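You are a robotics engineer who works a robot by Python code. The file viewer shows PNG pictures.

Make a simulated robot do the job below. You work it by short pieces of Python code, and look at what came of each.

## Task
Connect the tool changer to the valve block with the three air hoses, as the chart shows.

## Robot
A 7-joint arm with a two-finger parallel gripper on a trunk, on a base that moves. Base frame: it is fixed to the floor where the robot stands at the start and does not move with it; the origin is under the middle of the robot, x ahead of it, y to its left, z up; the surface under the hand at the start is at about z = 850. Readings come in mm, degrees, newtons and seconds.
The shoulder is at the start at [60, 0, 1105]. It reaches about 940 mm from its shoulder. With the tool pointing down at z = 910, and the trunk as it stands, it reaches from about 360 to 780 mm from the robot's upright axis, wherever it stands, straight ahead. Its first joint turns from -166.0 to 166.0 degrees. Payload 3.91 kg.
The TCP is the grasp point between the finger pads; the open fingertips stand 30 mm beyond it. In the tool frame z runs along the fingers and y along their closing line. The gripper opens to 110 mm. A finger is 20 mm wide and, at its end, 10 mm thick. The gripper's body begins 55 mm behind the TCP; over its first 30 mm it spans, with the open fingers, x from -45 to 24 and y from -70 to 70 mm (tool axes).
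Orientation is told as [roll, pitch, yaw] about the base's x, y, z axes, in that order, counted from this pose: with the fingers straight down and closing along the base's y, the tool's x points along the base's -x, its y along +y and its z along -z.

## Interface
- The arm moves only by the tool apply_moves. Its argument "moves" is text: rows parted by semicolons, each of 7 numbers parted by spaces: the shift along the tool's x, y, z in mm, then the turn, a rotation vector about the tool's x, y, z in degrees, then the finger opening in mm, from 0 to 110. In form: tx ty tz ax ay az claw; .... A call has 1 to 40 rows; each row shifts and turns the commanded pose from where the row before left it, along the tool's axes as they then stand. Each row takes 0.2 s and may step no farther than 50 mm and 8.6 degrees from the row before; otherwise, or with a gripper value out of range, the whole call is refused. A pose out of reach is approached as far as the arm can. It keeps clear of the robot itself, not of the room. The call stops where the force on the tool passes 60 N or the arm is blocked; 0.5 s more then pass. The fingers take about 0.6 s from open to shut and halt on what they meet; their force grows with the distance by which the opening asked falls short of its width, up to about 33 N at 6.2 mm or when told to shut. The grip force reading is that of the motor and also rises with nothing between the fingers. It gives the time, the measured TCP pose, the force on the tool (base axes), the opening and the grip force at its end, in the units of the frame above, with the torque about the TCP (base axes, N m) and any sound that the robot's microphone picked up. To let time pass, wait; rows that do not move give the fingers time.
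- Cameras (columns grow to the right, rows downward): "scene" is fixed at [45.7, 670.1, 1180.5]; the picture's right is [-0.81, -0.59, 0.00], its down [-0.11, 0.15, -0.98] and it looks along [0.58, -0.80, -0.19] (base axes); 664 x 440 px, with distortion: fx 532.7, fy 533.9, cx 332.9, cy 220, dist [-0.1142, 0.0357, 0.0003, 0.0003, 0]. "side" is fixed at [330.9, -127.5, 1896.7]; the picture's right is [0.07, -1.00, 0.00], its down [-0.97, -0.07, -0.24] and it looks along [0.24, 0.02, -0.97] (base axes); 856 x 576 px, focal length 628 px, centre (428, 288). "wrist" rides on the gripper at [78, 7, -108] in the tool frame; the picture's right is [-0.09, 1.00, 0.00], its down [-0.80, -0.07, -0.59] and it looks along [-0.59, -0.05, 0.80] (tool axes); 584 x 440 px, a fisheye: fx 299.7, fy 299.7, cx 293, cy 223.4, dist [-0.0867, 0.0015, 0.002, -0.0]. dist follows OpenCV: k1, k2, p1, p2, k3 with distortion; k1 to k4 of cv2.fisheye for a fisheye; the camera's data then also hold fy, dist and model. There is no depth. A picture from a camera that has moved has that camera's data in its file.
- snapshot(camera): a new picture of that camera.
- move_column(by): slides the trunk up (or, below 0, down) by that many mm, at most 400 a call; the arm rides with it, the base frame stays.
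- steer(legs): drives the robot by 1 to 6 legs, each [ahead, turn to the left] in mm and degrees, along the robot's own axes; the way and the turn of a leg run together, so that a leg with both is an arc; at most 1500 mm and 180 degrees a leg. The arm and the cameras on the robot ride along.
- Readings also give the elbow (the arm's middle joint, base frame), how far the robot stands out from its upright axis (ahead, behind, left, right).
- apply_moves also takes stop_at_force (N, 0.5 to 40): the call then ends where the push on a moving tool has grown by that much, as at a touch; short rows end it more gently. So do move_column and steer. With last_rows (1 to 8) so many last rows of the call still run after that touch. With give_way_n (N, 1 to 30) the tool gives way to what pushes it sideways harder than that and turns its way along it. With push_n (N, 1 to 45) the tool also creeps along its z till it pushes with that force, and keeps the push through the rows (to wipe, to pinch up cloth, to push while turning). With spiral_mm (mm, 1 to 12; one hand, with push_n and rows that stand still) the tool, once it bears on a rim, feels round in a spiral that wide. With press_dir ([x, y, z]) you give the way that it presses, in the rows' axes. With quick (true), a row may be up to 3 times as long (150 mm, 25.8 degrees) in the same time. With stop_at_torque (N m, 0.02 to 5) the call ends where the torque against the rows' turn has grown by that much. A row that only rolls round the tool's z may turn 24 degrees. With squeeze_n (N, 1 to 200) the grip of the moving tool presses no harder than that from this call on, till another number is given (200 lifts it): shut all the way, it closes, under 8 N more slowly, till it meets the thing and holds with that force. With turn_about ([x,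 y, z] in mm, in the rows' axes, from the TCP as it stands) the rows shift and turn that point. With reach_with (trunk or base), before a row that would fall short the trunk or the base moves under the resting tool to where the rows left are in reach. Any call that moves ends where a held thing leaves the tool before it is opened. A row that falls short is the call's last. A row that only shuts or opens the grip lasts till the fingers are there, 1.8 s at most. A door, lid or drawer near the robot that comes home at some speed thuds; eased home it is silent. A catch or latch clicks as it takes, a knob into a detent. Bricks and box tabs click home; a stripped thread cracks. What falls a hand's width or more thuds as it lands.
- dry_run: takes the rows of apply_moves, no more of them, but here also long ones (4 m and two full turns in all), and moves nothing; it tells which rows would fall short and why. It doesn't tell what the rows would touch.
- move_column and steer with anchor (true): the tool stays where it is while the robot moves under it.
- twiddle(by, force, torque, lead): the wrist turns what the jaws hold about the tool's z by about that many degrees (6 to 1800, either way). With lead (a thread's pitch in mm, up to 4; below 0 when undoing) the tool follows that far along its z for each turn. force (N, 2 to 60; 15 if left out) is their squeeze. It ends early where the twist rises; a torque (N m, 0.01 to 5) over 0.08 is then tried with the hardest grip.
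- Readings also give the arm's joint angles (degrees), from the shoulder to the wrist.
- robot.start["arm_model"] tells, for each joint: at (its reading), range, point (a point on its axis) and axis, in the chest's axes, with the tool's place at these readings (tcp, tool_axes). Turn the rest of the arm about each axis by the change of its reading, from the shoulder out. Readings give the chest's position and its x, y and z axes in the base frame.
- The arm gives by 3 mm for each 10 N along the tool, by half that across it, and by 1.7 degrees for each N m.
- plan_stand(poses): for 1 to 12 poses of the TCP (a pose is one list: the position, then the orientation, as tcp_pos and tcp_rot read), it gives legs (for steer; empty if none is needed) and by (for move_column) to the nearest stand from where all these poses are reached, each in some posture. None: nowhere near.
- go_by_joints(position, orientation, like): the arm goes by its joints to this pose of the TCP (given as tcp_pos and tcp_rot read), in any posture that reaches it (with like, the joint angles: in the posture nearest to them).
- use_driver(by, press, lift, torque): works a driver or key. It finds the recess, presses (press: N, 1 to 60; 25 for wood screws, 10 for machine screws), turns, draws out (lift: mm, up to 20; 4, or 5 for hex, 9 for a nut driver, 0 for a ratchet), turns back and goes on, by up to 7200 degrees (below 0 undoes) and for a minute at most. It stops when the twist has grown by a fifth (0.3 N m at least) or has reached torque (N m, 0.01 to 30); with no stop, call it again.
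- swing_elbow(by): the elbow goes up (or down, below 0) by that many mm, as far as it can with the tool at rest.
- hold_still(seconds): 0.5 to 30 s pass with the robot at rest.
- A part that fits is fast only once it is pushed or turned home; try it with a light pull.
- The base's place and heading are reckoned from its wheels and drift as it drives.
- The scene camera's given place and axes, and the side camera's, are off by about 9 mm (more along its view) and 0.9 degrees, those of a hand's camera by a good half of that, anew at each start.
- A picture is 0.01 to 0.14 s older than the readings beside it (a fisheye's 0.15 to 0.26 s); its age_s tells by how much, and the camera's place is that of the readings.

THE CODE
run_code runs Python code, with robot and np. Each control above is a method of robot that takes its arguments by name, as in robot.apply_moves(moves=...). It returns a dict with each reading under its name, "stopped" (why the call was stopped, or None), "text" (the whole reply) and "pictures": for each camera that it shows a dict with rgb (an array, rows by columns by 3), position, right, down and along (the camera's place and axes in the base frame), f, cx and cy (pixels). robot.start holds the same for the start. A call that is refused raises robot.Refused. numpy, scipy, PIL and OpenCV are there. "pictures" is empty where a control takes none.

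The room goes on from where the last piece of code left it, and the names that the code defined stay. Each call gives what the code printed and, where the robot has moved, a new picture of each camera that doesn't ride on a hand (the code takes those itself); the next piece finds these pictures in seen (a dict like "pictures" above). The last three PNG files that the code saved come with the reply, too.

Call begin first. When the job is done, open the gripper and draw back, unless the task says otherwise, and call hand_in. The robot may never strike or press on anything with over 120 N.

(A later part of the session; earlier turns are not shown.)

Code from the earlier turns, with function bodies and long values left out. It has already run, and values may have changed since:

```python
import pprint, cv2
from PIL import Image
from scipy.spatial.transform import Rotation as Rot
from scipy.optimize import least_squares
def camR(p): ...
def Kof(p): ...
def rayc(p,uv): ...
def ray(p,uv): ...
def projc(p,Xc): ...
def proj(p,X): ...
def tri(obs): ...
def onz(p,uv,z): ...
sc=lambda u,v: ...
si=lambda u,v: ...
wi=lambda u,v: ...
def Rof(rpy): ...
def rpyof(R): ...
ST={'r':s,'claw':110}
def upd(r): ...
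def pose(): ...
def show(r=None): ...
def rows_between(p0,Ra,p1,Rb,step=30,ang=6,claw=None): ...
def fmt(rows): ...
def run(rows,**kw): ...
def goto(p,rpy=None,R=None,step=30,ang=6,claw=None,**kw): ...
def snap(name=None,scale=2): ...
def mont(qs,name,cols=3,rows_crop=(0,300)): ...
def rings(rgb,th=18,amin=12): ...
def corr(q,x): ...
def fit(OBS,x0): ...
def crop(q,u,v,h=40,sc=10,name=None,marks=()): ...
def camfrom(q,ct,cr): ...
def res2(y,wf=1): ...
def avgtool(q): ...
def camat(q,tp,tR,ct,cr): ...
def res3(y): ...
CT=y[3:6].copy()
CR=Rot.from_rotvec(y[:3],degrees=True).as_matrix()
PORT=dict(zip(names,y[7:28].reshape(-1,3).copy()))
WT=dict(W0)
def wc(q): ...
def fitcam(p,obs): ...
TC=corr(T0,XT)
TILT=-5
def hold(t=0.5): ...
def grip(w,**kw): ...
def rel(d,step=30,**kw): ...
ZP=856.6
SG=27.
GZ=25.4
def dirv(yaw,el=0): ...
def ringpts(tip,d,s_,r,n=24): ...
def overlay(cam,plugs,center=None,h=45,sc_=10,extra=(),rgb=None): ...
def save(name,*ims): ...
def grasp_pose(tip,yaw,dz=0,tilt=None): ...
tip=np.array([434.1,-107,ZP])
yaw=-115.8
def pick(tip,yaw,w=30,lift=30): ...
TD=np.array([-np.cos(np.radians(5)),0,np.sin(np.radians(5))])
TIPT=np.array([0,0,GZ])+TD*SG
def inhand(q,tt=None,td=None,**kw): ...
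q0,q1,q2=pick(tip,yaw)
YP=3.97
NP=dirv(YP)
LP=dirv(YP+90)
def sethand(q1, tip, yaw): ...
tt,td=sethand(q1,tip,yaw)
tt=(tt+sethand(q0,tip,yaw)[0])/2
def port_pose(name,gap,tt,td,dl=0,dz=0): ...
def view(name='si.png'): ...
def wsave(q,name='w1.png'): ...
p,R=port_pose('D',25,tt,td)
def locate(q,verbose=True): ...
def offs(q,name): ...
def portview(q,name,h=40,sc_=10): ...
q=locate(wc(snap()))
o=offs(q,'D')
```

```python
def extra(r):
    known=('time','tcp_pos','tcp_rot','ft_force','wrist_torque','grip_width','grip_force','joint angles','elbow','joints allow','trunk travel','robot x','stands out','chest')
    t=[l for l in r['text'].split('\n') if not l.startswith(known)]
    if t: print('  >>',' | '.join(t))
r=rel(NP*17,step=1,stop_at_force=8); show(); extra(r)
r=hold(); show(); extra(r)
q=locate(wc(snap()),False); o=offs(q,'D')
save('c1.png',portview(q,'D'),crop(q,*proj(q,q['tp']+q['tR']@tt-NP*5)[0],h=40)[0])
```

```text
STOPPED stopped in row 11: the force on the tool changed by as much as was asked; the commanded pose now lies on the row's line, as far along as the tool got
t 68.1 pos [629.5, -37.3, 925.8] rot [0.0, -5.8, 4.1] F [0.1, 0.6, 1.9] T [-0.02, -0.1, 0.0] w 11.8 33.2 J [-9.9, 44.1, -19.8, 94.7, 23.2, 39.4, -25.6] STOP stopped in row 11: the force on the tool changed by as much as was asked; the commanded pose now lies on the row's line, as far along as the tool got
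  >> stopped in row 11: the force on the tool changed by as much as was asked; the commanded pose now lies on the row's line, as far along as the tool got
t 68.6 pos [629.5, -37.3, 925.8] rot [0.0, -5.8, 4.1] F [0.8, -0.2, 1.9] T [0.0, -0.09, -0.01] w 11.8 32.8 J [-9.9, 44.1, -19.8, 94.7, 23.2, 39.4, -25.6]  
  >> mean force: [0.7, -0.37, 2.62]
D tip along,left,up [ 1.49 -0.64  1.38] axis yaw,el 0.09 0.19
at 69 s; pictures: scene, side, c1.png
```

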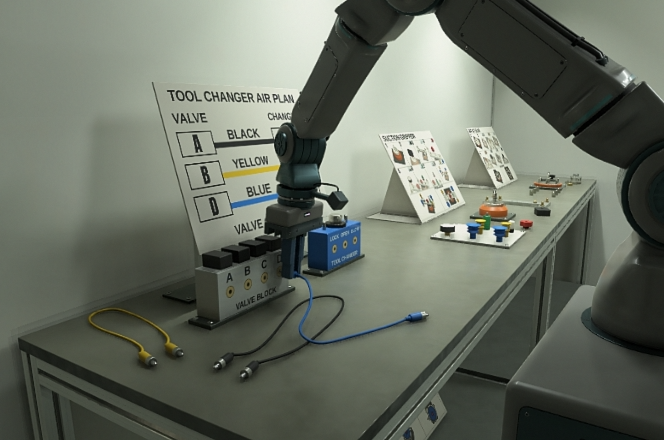

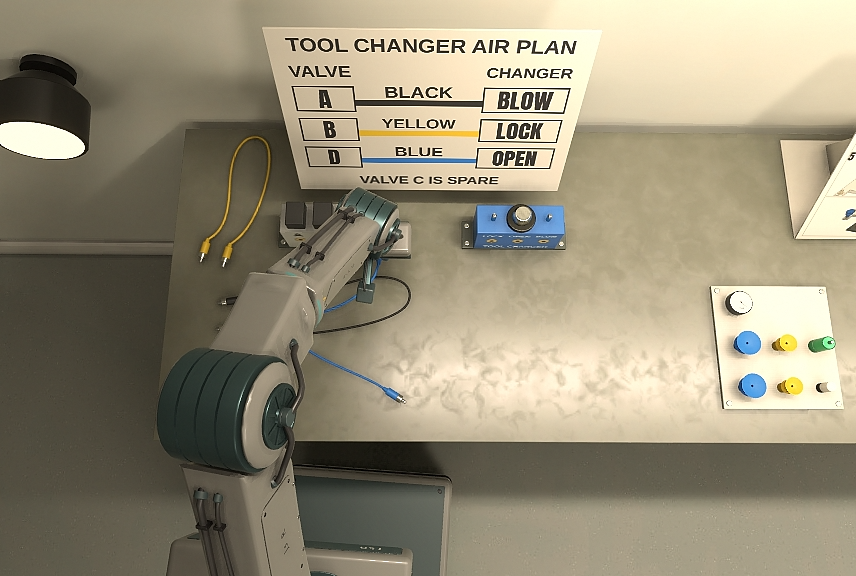

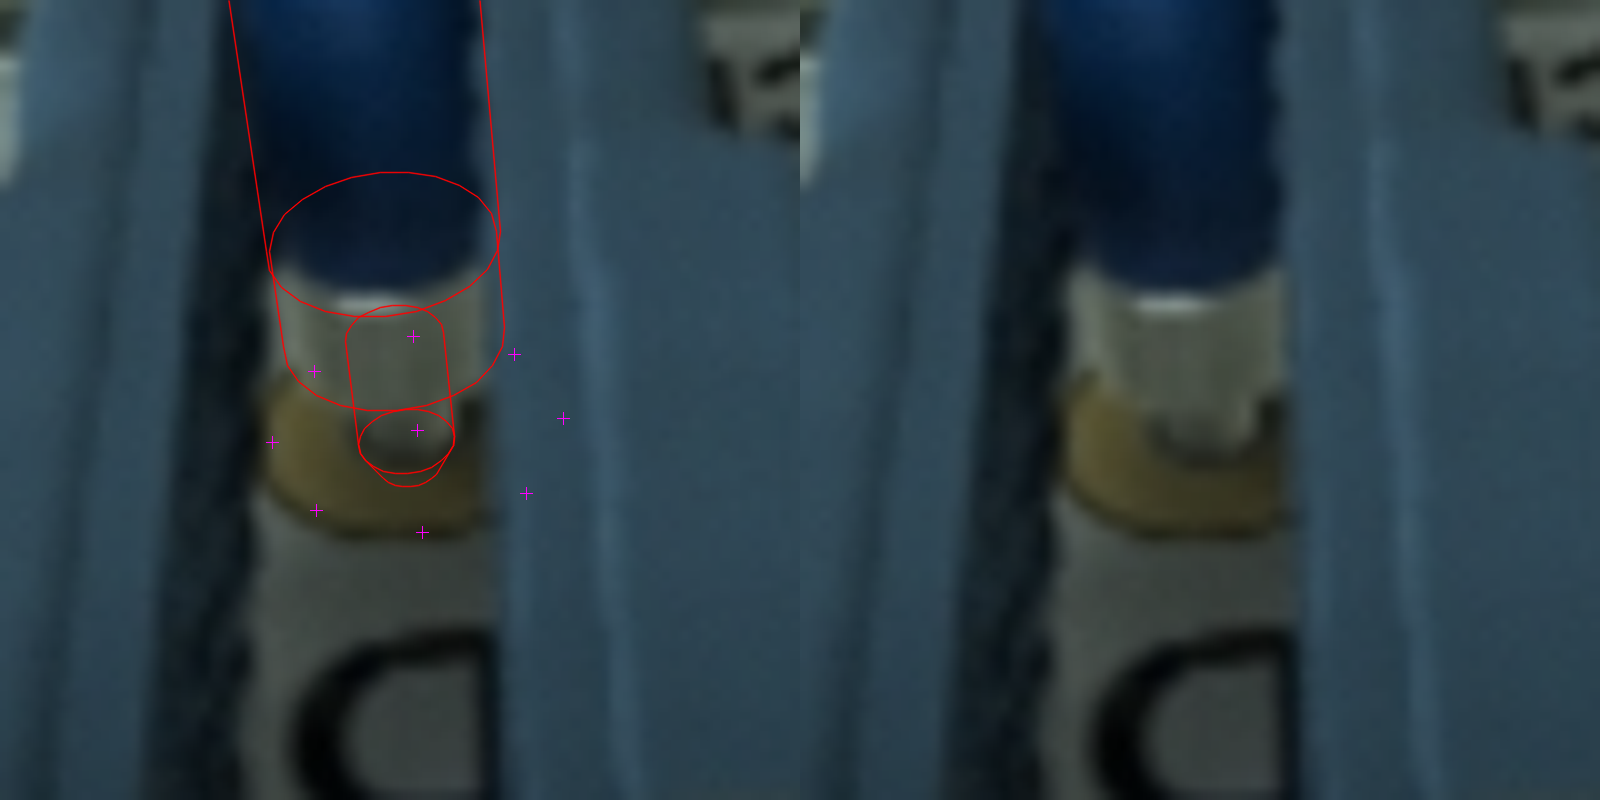

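```python
rel([0,0,1.0]); r=hold(); show(); extra(r)
r=rel(NP*10,step=1,stop_at_force=12); show(); extra(r)
r=hold(); show(); extra(r)
q=locate(wc(snap()),False); o=offs(q,'D')
save('c1.png',portview(q,'D'),crop(q,*proj(q,q['tp']+q['tR']@tt-NP*5)[0],h=40)[0])
```

```text
t 69.9 pos [629.5, -37.3, 925.9] rot [0.0, -5.6, 4.1] F [-0.7, -1.3, -0.2] T [0.0, 0.0, -0.03] w 11.8 33.0 J [-9.9, 44.2, -19.8, 94.5, 23.1, 39.7, -25.5]  
  >> mean force: [-0.01, -0.1, 0.69]
STOPPED stopped in row 10: the force on the tool changed by as much as was asked; the commanded pose now lies on the row's line, as far along as the tool got
t 72.6 pos [634.0, -37.2, 924.5] rot [0.1, -4.9, 4.1] F [1.4, -0.8, 0.9] T [-0.03, -0.07, -0.04] w 11.8 33.6 J [-9.9, 45.0, -20.0, 92.8, 22.7, 41.2, -24.7] STOP stopped in row 10: the force on the tool changed by as much as was asked; the commanded pose now lies on the row's line, as far along as the tool got
  >> stopped in row 10: the force on the tool changed by as much as was asked; the commanded pose now lies on the row's line, as far along as the tool got
t 73.1 pos [633.7, -37.4, 924.3] rot [0.4, -5.4, 4.1] F [2.5, 0.6, -0.2] T [0.01, -0.06, 0.0] w 11.8 32.7 J [-9.5, 44.7, -19.6, 93.3, 23.1, 40.5, -25.3]  
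  >> mean force: [2.54, -0.11, 0.72]
D tip along,left,up [ 6.8  -0.46  0.98] axis yaw,el 0.14 -0.16
at 74 s; pictures: scene, side, c1.png
```

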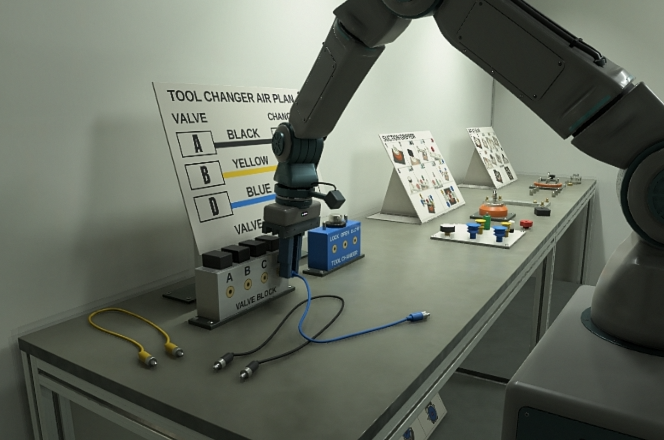

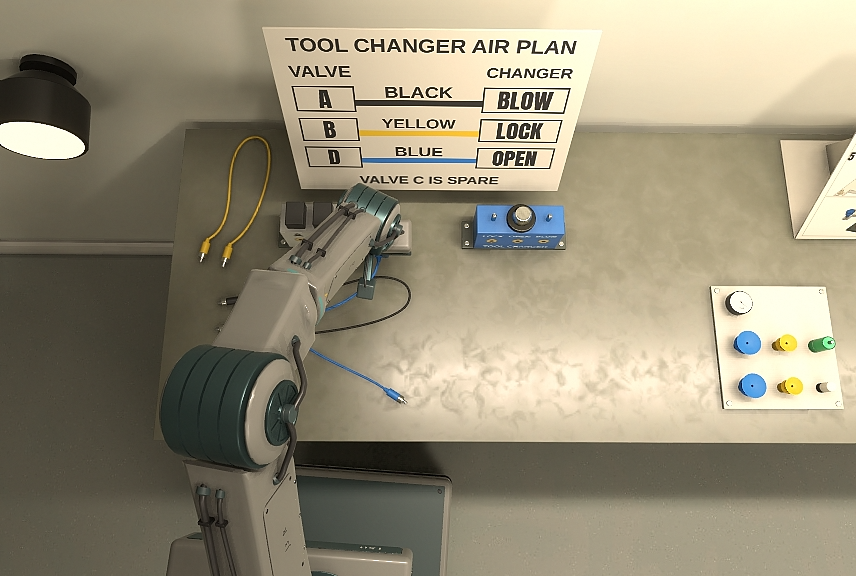

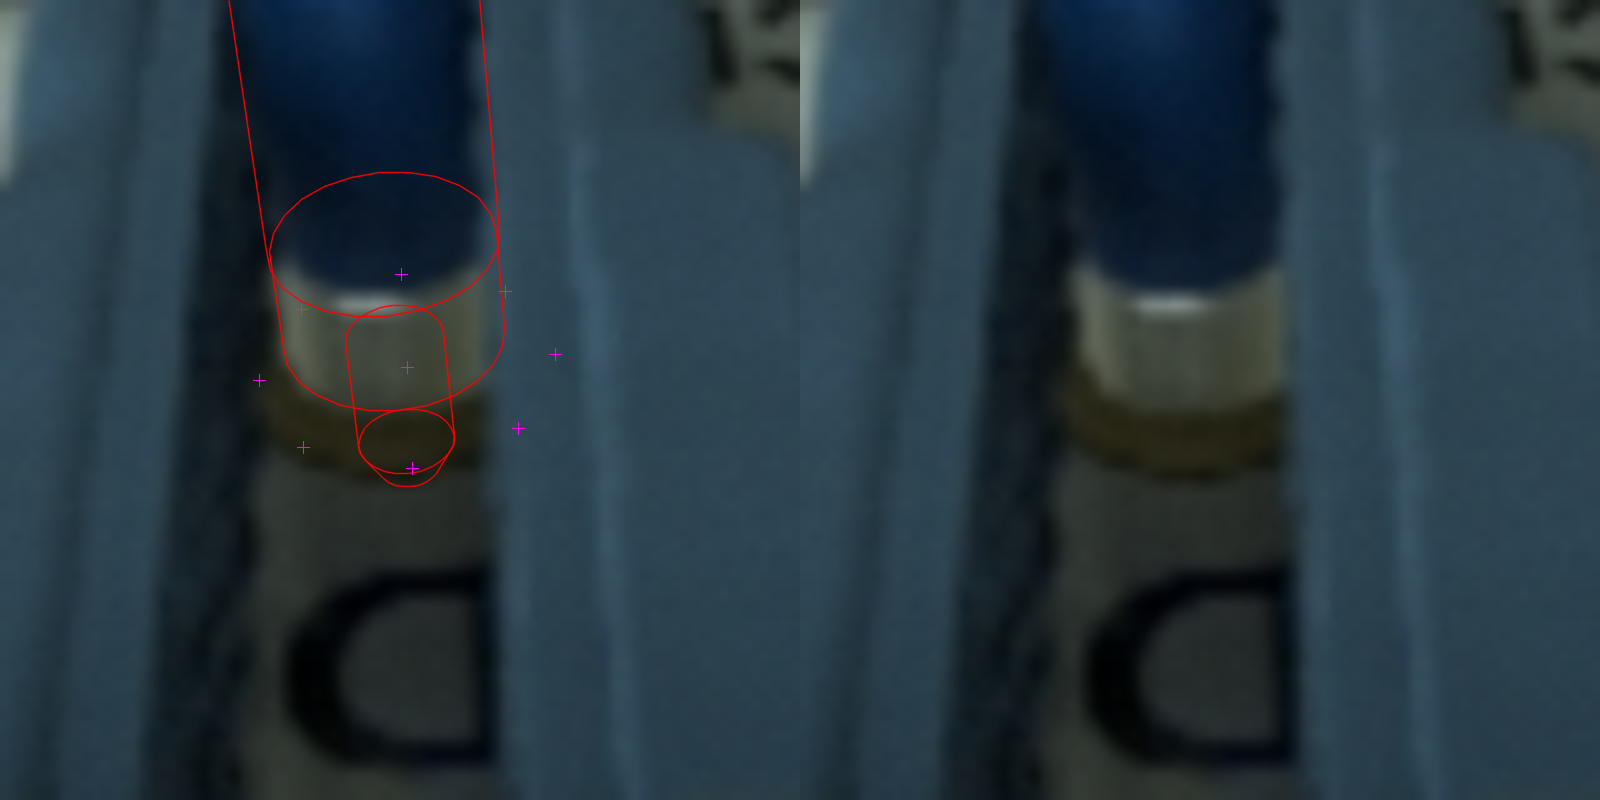

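```python
r=rel(NP*12,step=1,stop_at_force=25); show(); extra(r)
r=hold(); show(); extra(r)
q=locate(wc(snap()),False); o=offs(q,'D')
save('c1.png',portview(q,'D'),crop(q,*proj(q,q['tp']+q['tR']@tt-NP*5)[0],h=40)[0])
```

```text
t 76.3 pos [637.2, -36.5, 925.2] rot [0.4, -4.1, 4.1] F [-20.6, -1.1, 3.1] T [0.02, 0.51, 0.02] w 11.8 32.6 J [-9.7, 45.9, -20.0, 91.0, 22.3, 43.0, -24.3]  
  >> heard: snap
t 76.8 pos [637.2, -36.5, 925.2] rot [0.3, -4.1, 4.1] F [-20.8, -1.0, 2.0] T [0.04, 0.51, -0.04] w 11.8 33.1 J [-9.7, 46.0, -20.0, 90.9, 22.3, 43.1, -24.2]  
  >> mean force: [-20.97, -0.68, 2.23]
D tip along,left,up [ 8.63 -0.41  0.86] axis yaw,el 0.15 -1.52
at 77 s; pictures: scene, side, c1.png
```

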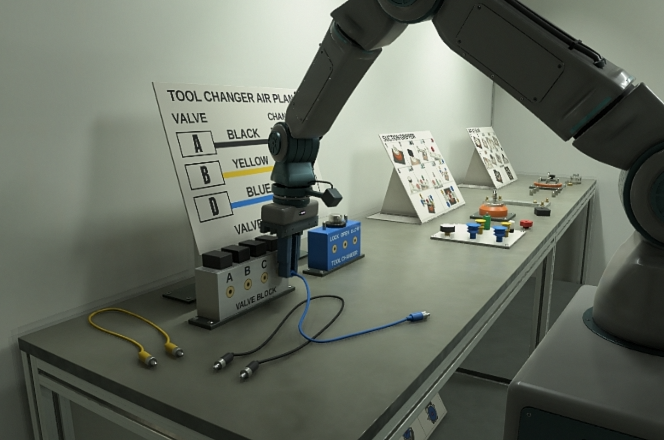

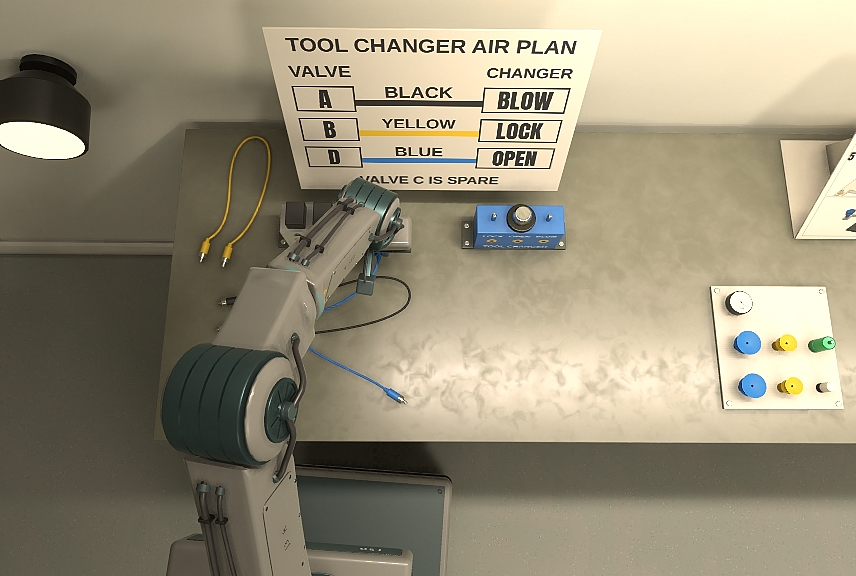

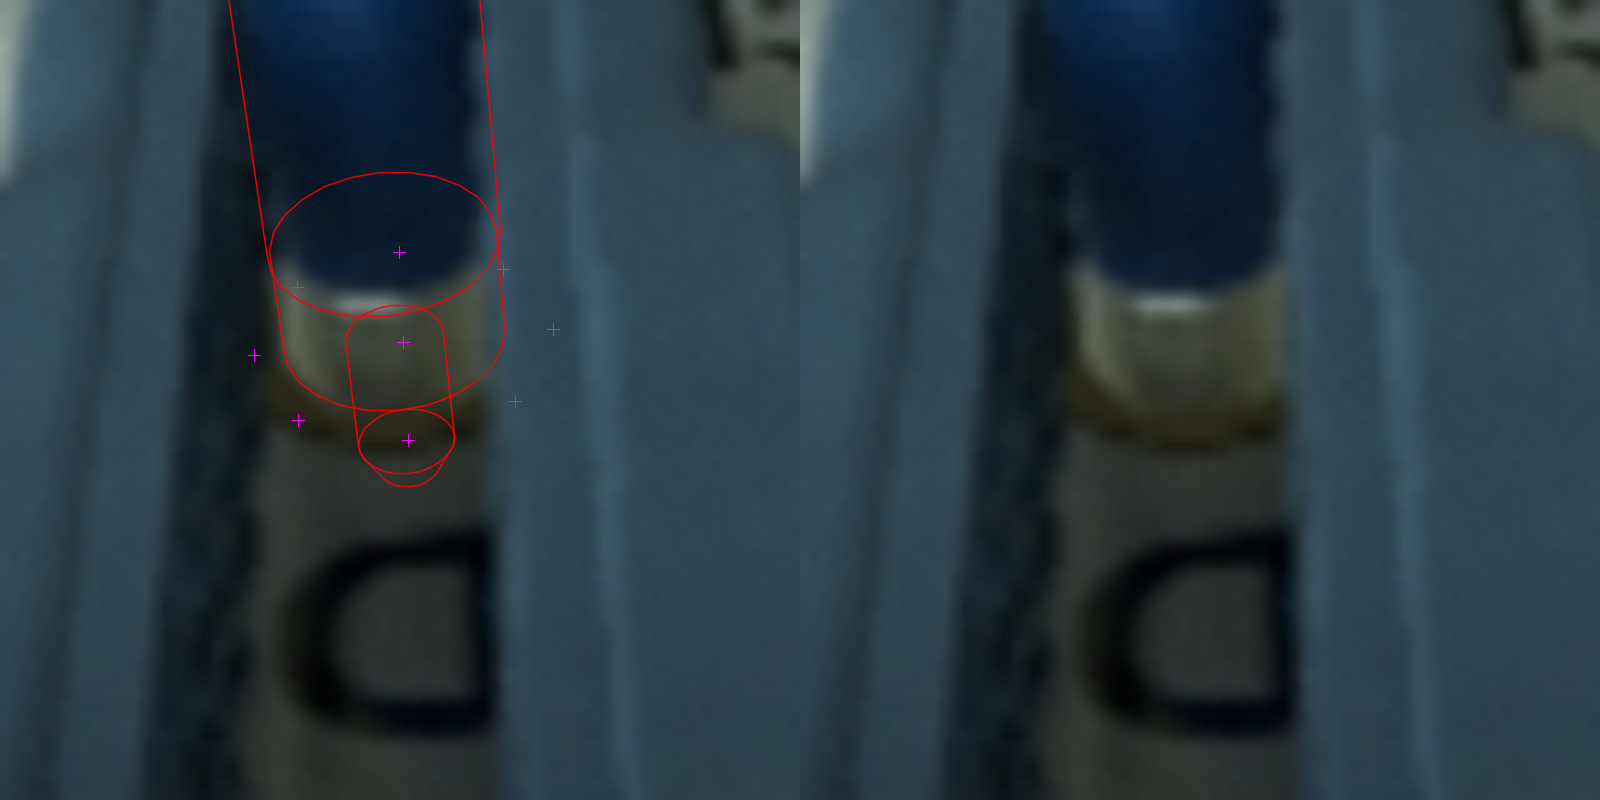

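```python
def meanF(t=0.6):
    r=hold(t); F=np.array(r['mean force']) if 'mean force' in r else np.array(r['ft_force']); return np.array([F@NP,F@LP,F[2]])
rel(-NP*6,step=1.5); F=meanF(); print(F); extra(ST['r'])
for i in range(5):
    if F[0]>4.0: break
    r=rel(-NP*1.5,step=1.5); extra(r); F=meanF(); print(F)
q=locate(wc(snap()),False); o=offs(q,'D'); show()
save('c1.png',portview(q,'D'),crop(q,*proj(q,q['tp']+q['tR']@tt-NP*5)[0],h=40)[0])
```

```text
[-7.58 -0.18  0.82]
  >> mean force: [-7.55, -0.7, 0.82]
[-5.09 -0.49  2.74]
[-1.87 -1.05  2.71]
[ 0.9  -0.79  0.78]
[ 4.82 -0.15 -0.27]
D tip along,left,up [ 8.25 -0.5   1.35] axis yaw,el 0.19 0.24
t 83.3 pos [635.1, -35.4, 924.2] rot [-0.1, -5.8, 4.2] F [5.0, 0.4, -0.3] T [0.01, -0.12, 0.0] w 11.8 33.3 J [-9.6, 44.7, -19.5, 93.3, 22.8, 40.0, -25.1]
at 83 s; pictures: scene, side, c1.png
```

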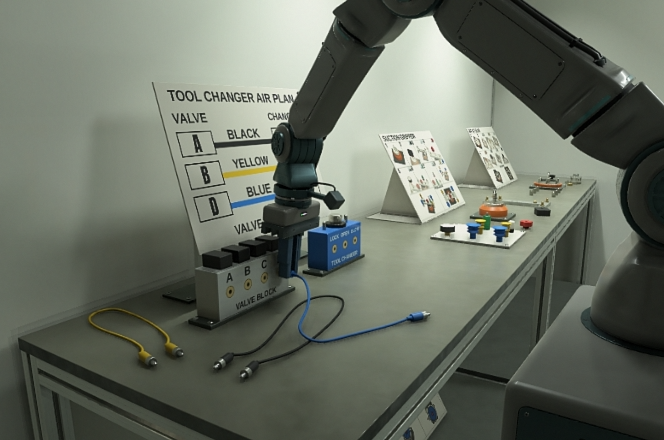

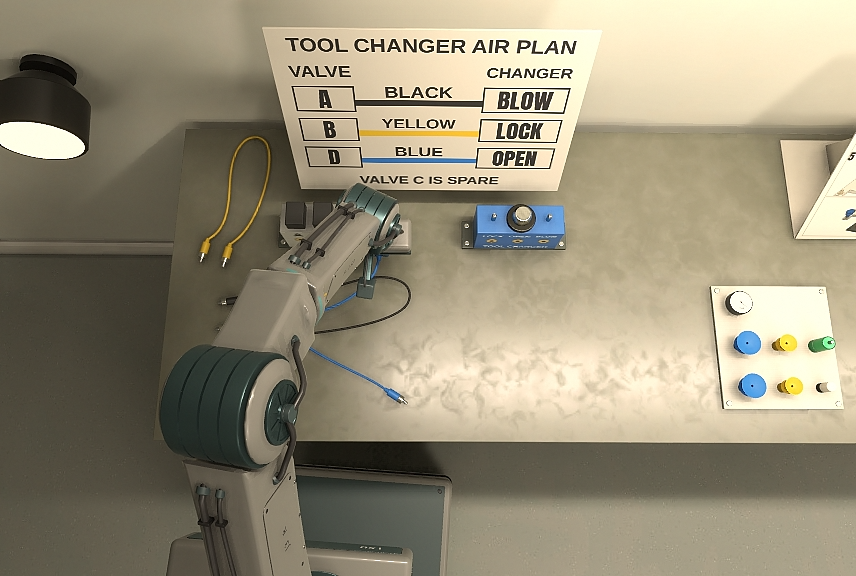

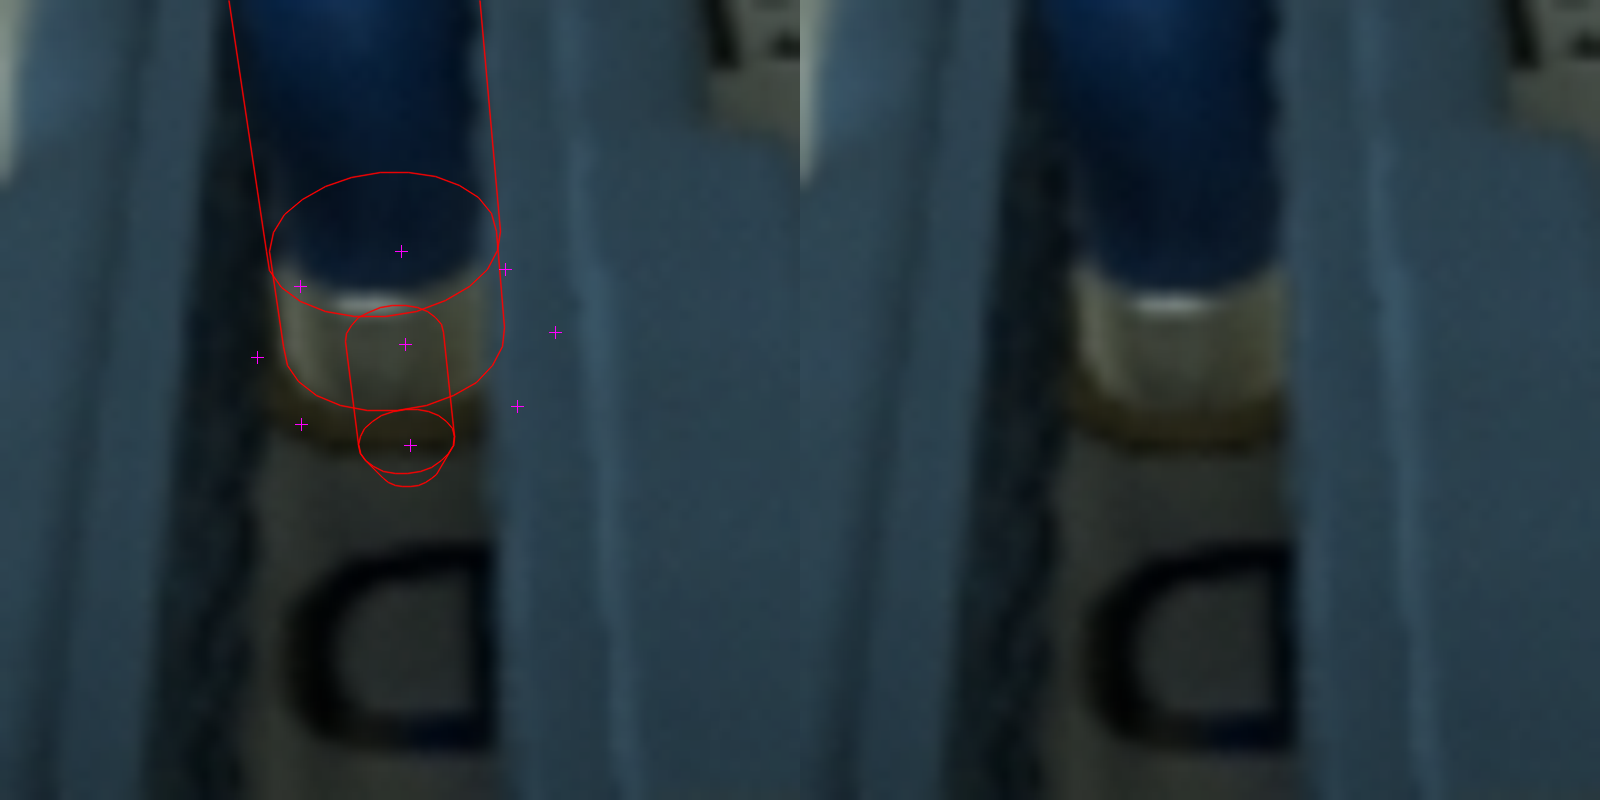

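```python
rel(NP*3,step=1.5); print(meanF())
r=grip(28); extra(r)
r=rel(np.array([0,0,45])-NP*10,step=10); extra(r)
q=locate(wc(snap()),False); 
a1=overlay(q,[(PORT['D']+NP*9,NP)],h=40,sc_=10)[0]
a,b=view()
t1=onz(TC,(405,402),ZP); print(t1)
goto([520,-60,985],[0,TILT,-50]); goto([425,-60,930],[0,TILT,-118]); q=wc(snap()); show(); wsave(q)
tip=np.array([t1[0],t1[1],ZP]); yaw=-120
a2,g=overlay(q,[(tip,dirv(yaw))],h=40,sc_=10); save('c1.png',a1,a2)
```

```text
[0.11 0.03 0.45]
  >> mean force: [-0.31, -0.33, 0.54]
[ 393.75 -100.58  856.6 ]
t 92.8 pos [426.7, -59.9, 932.0] rot [-0.2, -5.2, -117.8] F [0.5, 0.5, -0.6] T [-0.02, -0.01, -0.03] w 27.7 0.0 J [-38.6, 37.2, -54.3, 129.8, 43.8, 36.7, 70.0]
at 93 s; pictures: scene, side, si.png, w1.png, c1.png
```

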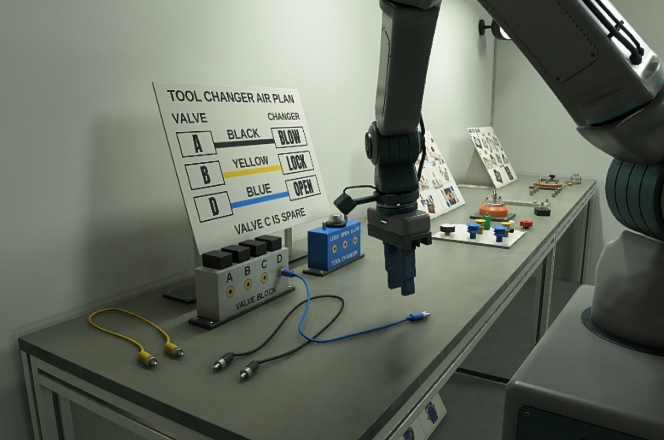

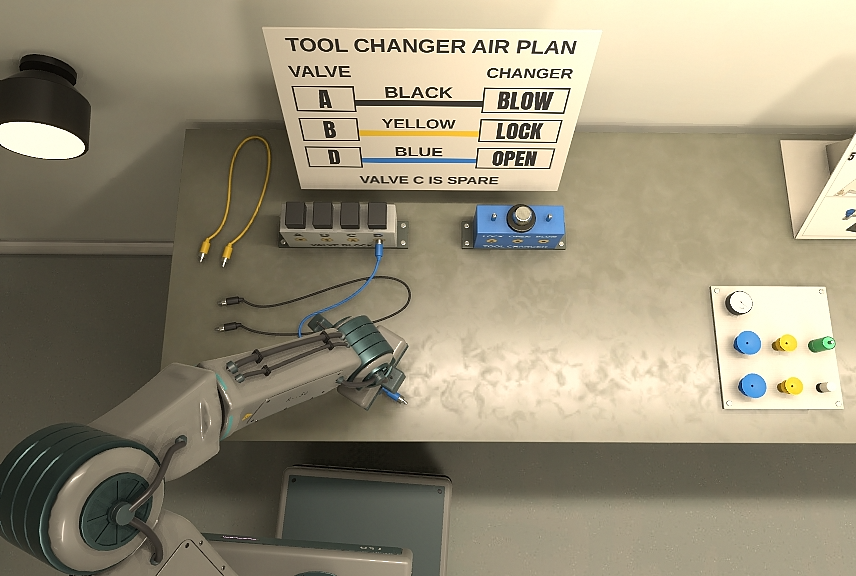

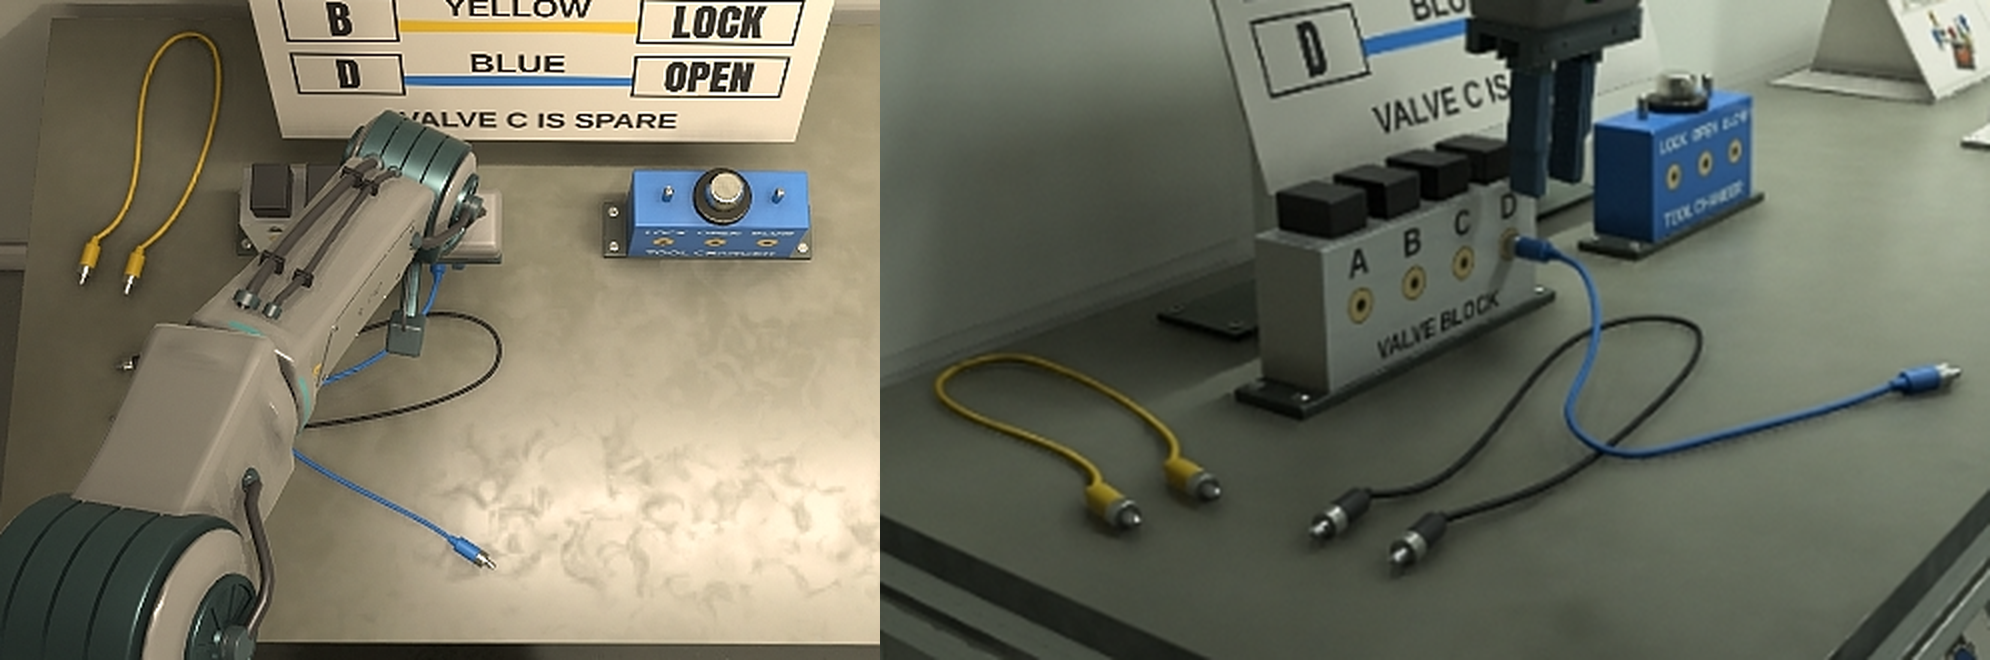

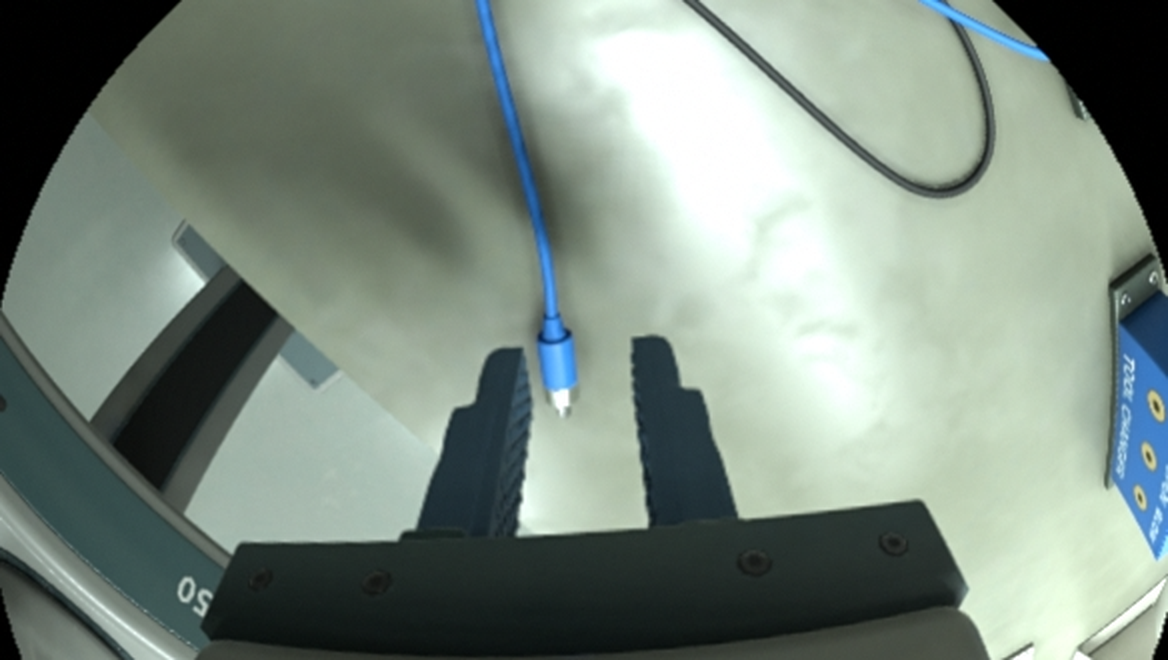

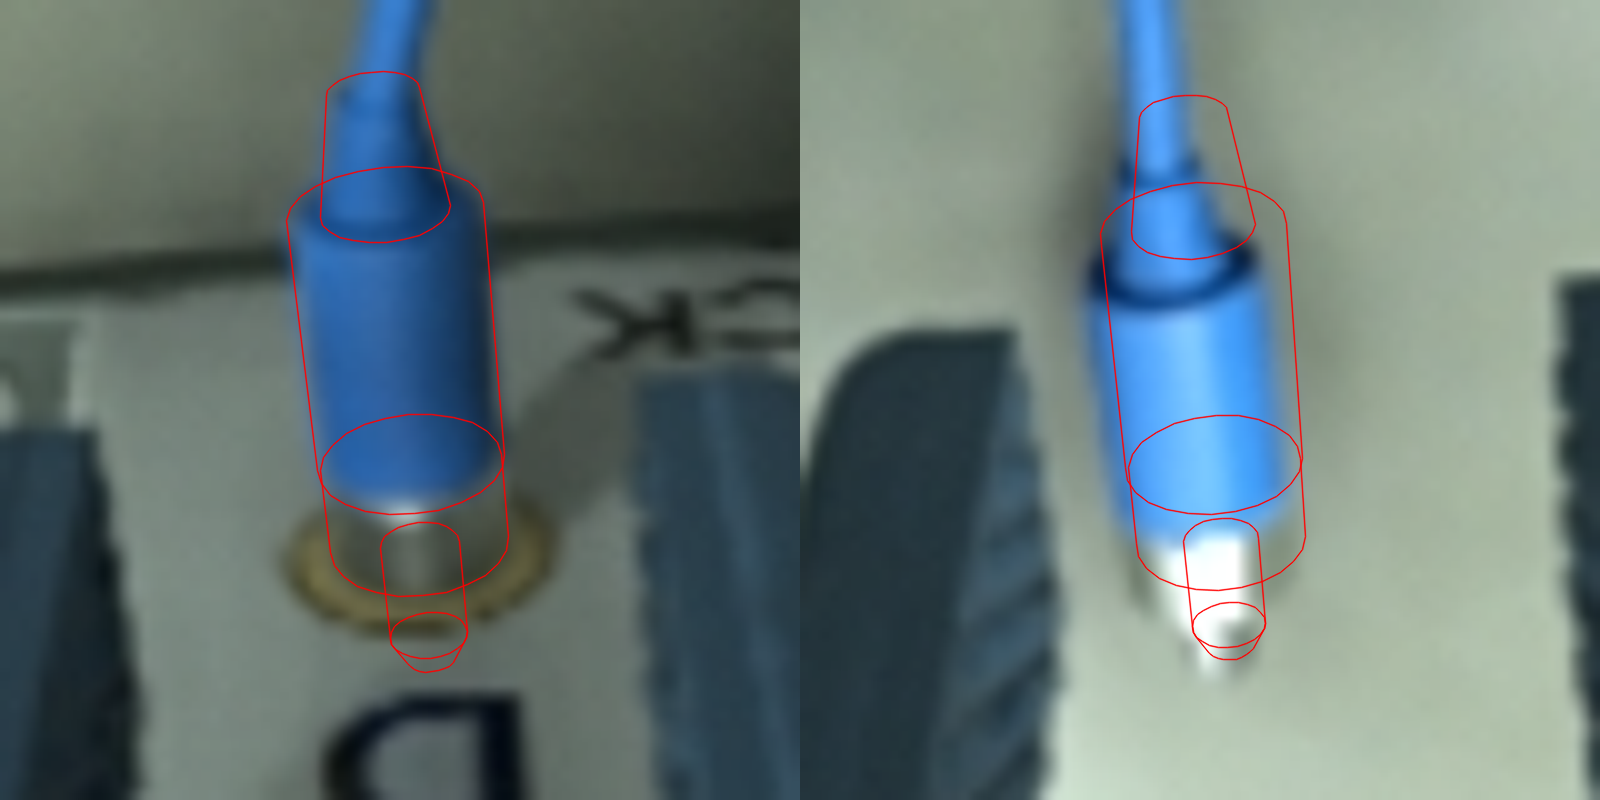

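```python
PROF=[(0.5,1.8),(2.5,2.8),(10,2.8),(10,6.1),(17.8,6.1),(17.8,6.3),(36.6,6.3),(36.6,4.2),(44.6,2.9)]
from scipy.optimize import minimize
def colmask(rgb,col):
    im=rgb.astype(float); R_,G_,B_=im[...,0],im[...,1],im[...,2]; S=im.sum(2)+30
    if col=='blue': return np.clip(((B_-R_)/S-0.06)/0.12,0,1)*np.clip(((B_-G_)/S-0.03)/0.05,0,1)
    if col=='yellow': return np.clip(((R_-B_)/S-0.08)/0.12,0,1)
    if col=='black':
        g_=im.mean(2); return np.clip((BT[1]-g_)/(BT[1]-BT[0]),0,1)
BT=[70,100]
def fitplug(q,tip,yaw,col,z=None,search=4):
    z=ZP if z is None else z
    uv=proj(q,tip-dirv(yaw)*27)[0]; h=40; up=4; u0=int(uv[0])-h; v0=int(uv[1])-h
    c=np.array(Image.fromarray(q['rgb']).crop((u0,v0,u0+2*h,v0+2*h)).resize((2*h*up,2*h*up),Image.BICUBIC)); M=colmask(c,col)
    def rend(x,segs):
        t=np.array([x[0],x[1],z]); d=dirv(x[2]); t=t+d*27; im=np.zeros(M.shape,np.uint8)
        for (s1,r1),(s2,r2) in segs:
            P=(proj(q,np.vstack([ringpts(t,d,s1,r1,16),ringpts(t,d,s2,r2,16)]))-[u0,v0]+.5)*up-.5
            cv2.fillConvexPoly(im,cv2.convexHull(np.round(P*16).astype(np.int32)),255,cv2.LINE_AA,4)
        return im/255.
    def cost(x):
        m=rend(x,[(PROF[5],PROF[6]),(PROF[7],PROF[8])]); return -(m*(M-0.5)).sum()/up/up
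    g0=np.array(tip)-dirv(yaw)*27; best=None
    for dx in (-search,0,search):
        for dy in (-search,0,search):
            x0=np.array([g0[0]+dx,g0[1]+dy,yaw]); cc=cost(x0)
            if best is None or cc<best[0]: best=(cc,x0)
    x0=best[1]
    for k in range(2):
        f=minimize(cost,x0,method='Nelder-Mead',options=dict(initial_simplex=np.vstack([x0,x0+np.diag([1.5,1.5,6])]),xatol=.03,fatol=.02)); x0=f.x
    return np.array([x0[0],x0[1],z])+dirv(x0[2])*27,x0[2]
tip,yaw=fitplug(q,tip,yaw,'blue'); print(tip,yaw)
p,R=grasp_pose(tip,yaw,22); goto(p,R=R,claw=30); q=wc(snap())
tip,yaw=fitplug(q,tip,yaw,'blue'); print(tip,yaw)
save('c1.png',overlay(q,[(tip,dirv(yaw))],h=40)[0])
```

```text
[ 391.75 -102.85  856.6 ] -118.19330174007388
[ 392.   -101.99  856.6 ] -118.72551371710637
at 94 s; pictures: scene, side, c1.png
```

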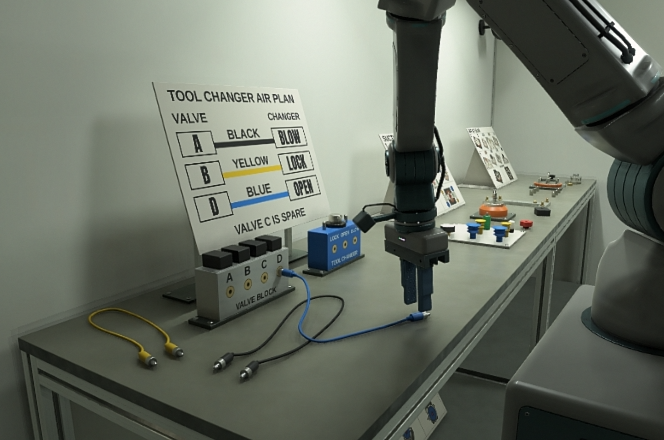

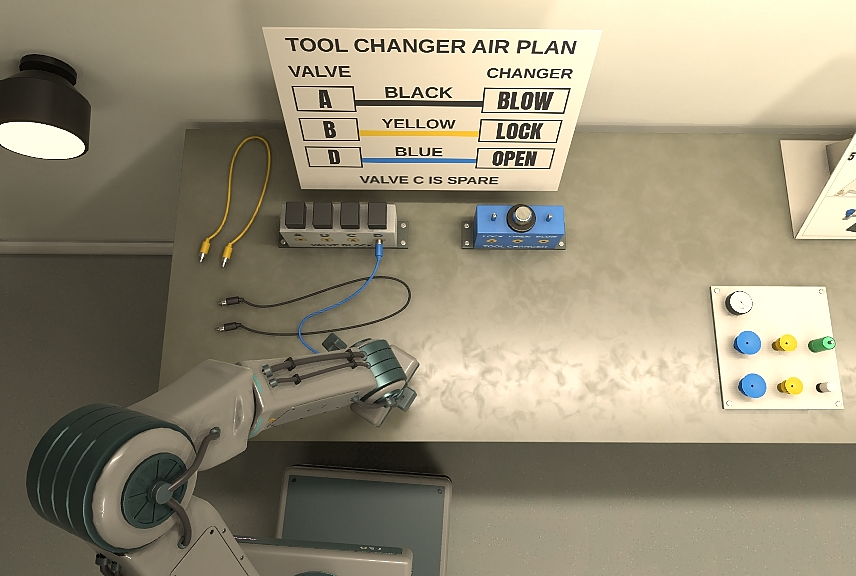

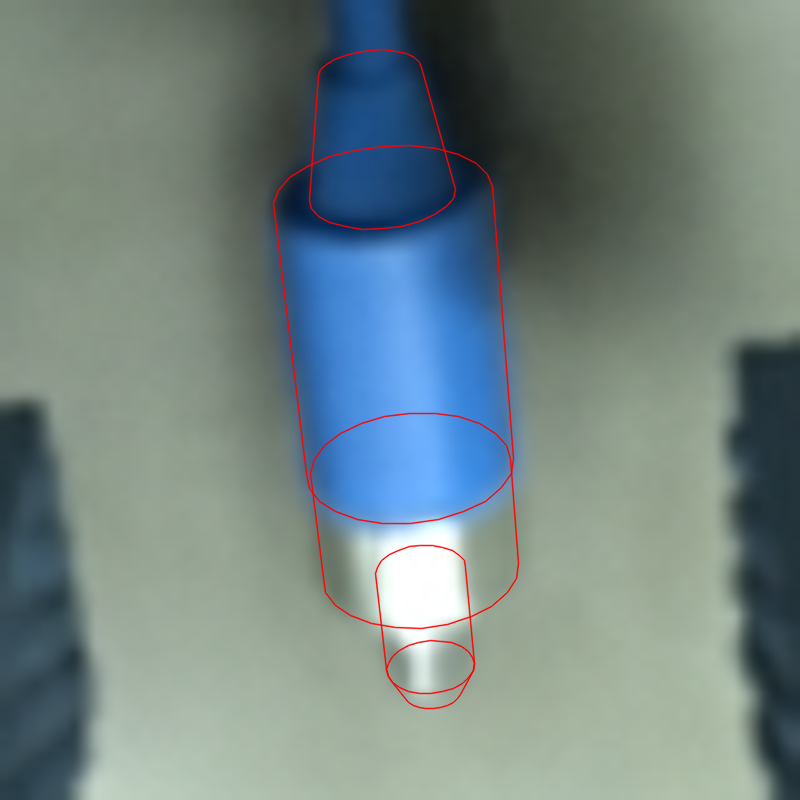

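```python
q0,q1,q2=pick(tip,yaw)
tt0,td0=sethand(q0,tip,yaw); tt,td=sethand(q1,tip,yaw); print(tt0,tt,td); tt=(tt+tt0)/2
save('c1.png',*[inhand(q,tt,td,h=40,sc_=8)[0] for q in (q0,q1,q2)])
if 10<ST['r']['grip_width']<14:
    goto([450,-170,930],[0,TILT,-80],step=12,ang=5)
    goto([540,-245,930],[0,TILT,-30],step=12,ang=5)
    p,R=port_pose('OPEN',22,tt,td,dz=1); goto(p,R=R,step=10,ang=5); q=locate(wc(snap())); o=offs(q,'OPEN'); show(); wsave(q); view()
```

```text
delta [ 0.53  0.76 -6.96]
at [406.8  -77.91 882.3 ] want [406.04 -76.38 881.9 ]
t 98.3 pos [406.8, -78.1, 881.2] rot [-0.1, -5.1, -118.6] F [-0.5, 1.4, 0.1] T [0.02, -0.04, -0.01] w 11.8 32.8 J [-28.5, 40.1, -44.4, 133.2, 52.9, 28.0, 60.0]  
t 100.3 pos [407.4, -76.2, 913.0] rot [-0.1, -5.1, -118.6] F [-0.1, 0.2, -0.6] T [-0.01, -0.03, -0.02] w 11.7 32.7 J [-33.3, 37.1, -50.3, 133.2, 47.3, 31.8, 64.6]  
[-25.82  -0.4   28.12] [-25.92  -0.4   28.03] [-1.    0.    0.09]
C [-0.12 -0.3 ] 0.83 False
LOCK [-0.38 -0.3 ] 0.92 True
corr [0.09 0.22 0.17]
OPEN tip along,left,up [-21.95  -0.76   0.23] axis yaw,el -0.35 -0.2
t 107.8 pos [622.2, -271.2, 924.7] rot [0.1, -4.9, 3.6] F [-0.1, 0.2, -0.6] T [-0.04, 0.04, -0.02] w 11.7 33.0 J [17.6, 50.6, -14.8, 79.4, 18.9, 48.2, -42.6]
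at 108 s; pictures: scene, side, c1.png, w1.png, si.png
```

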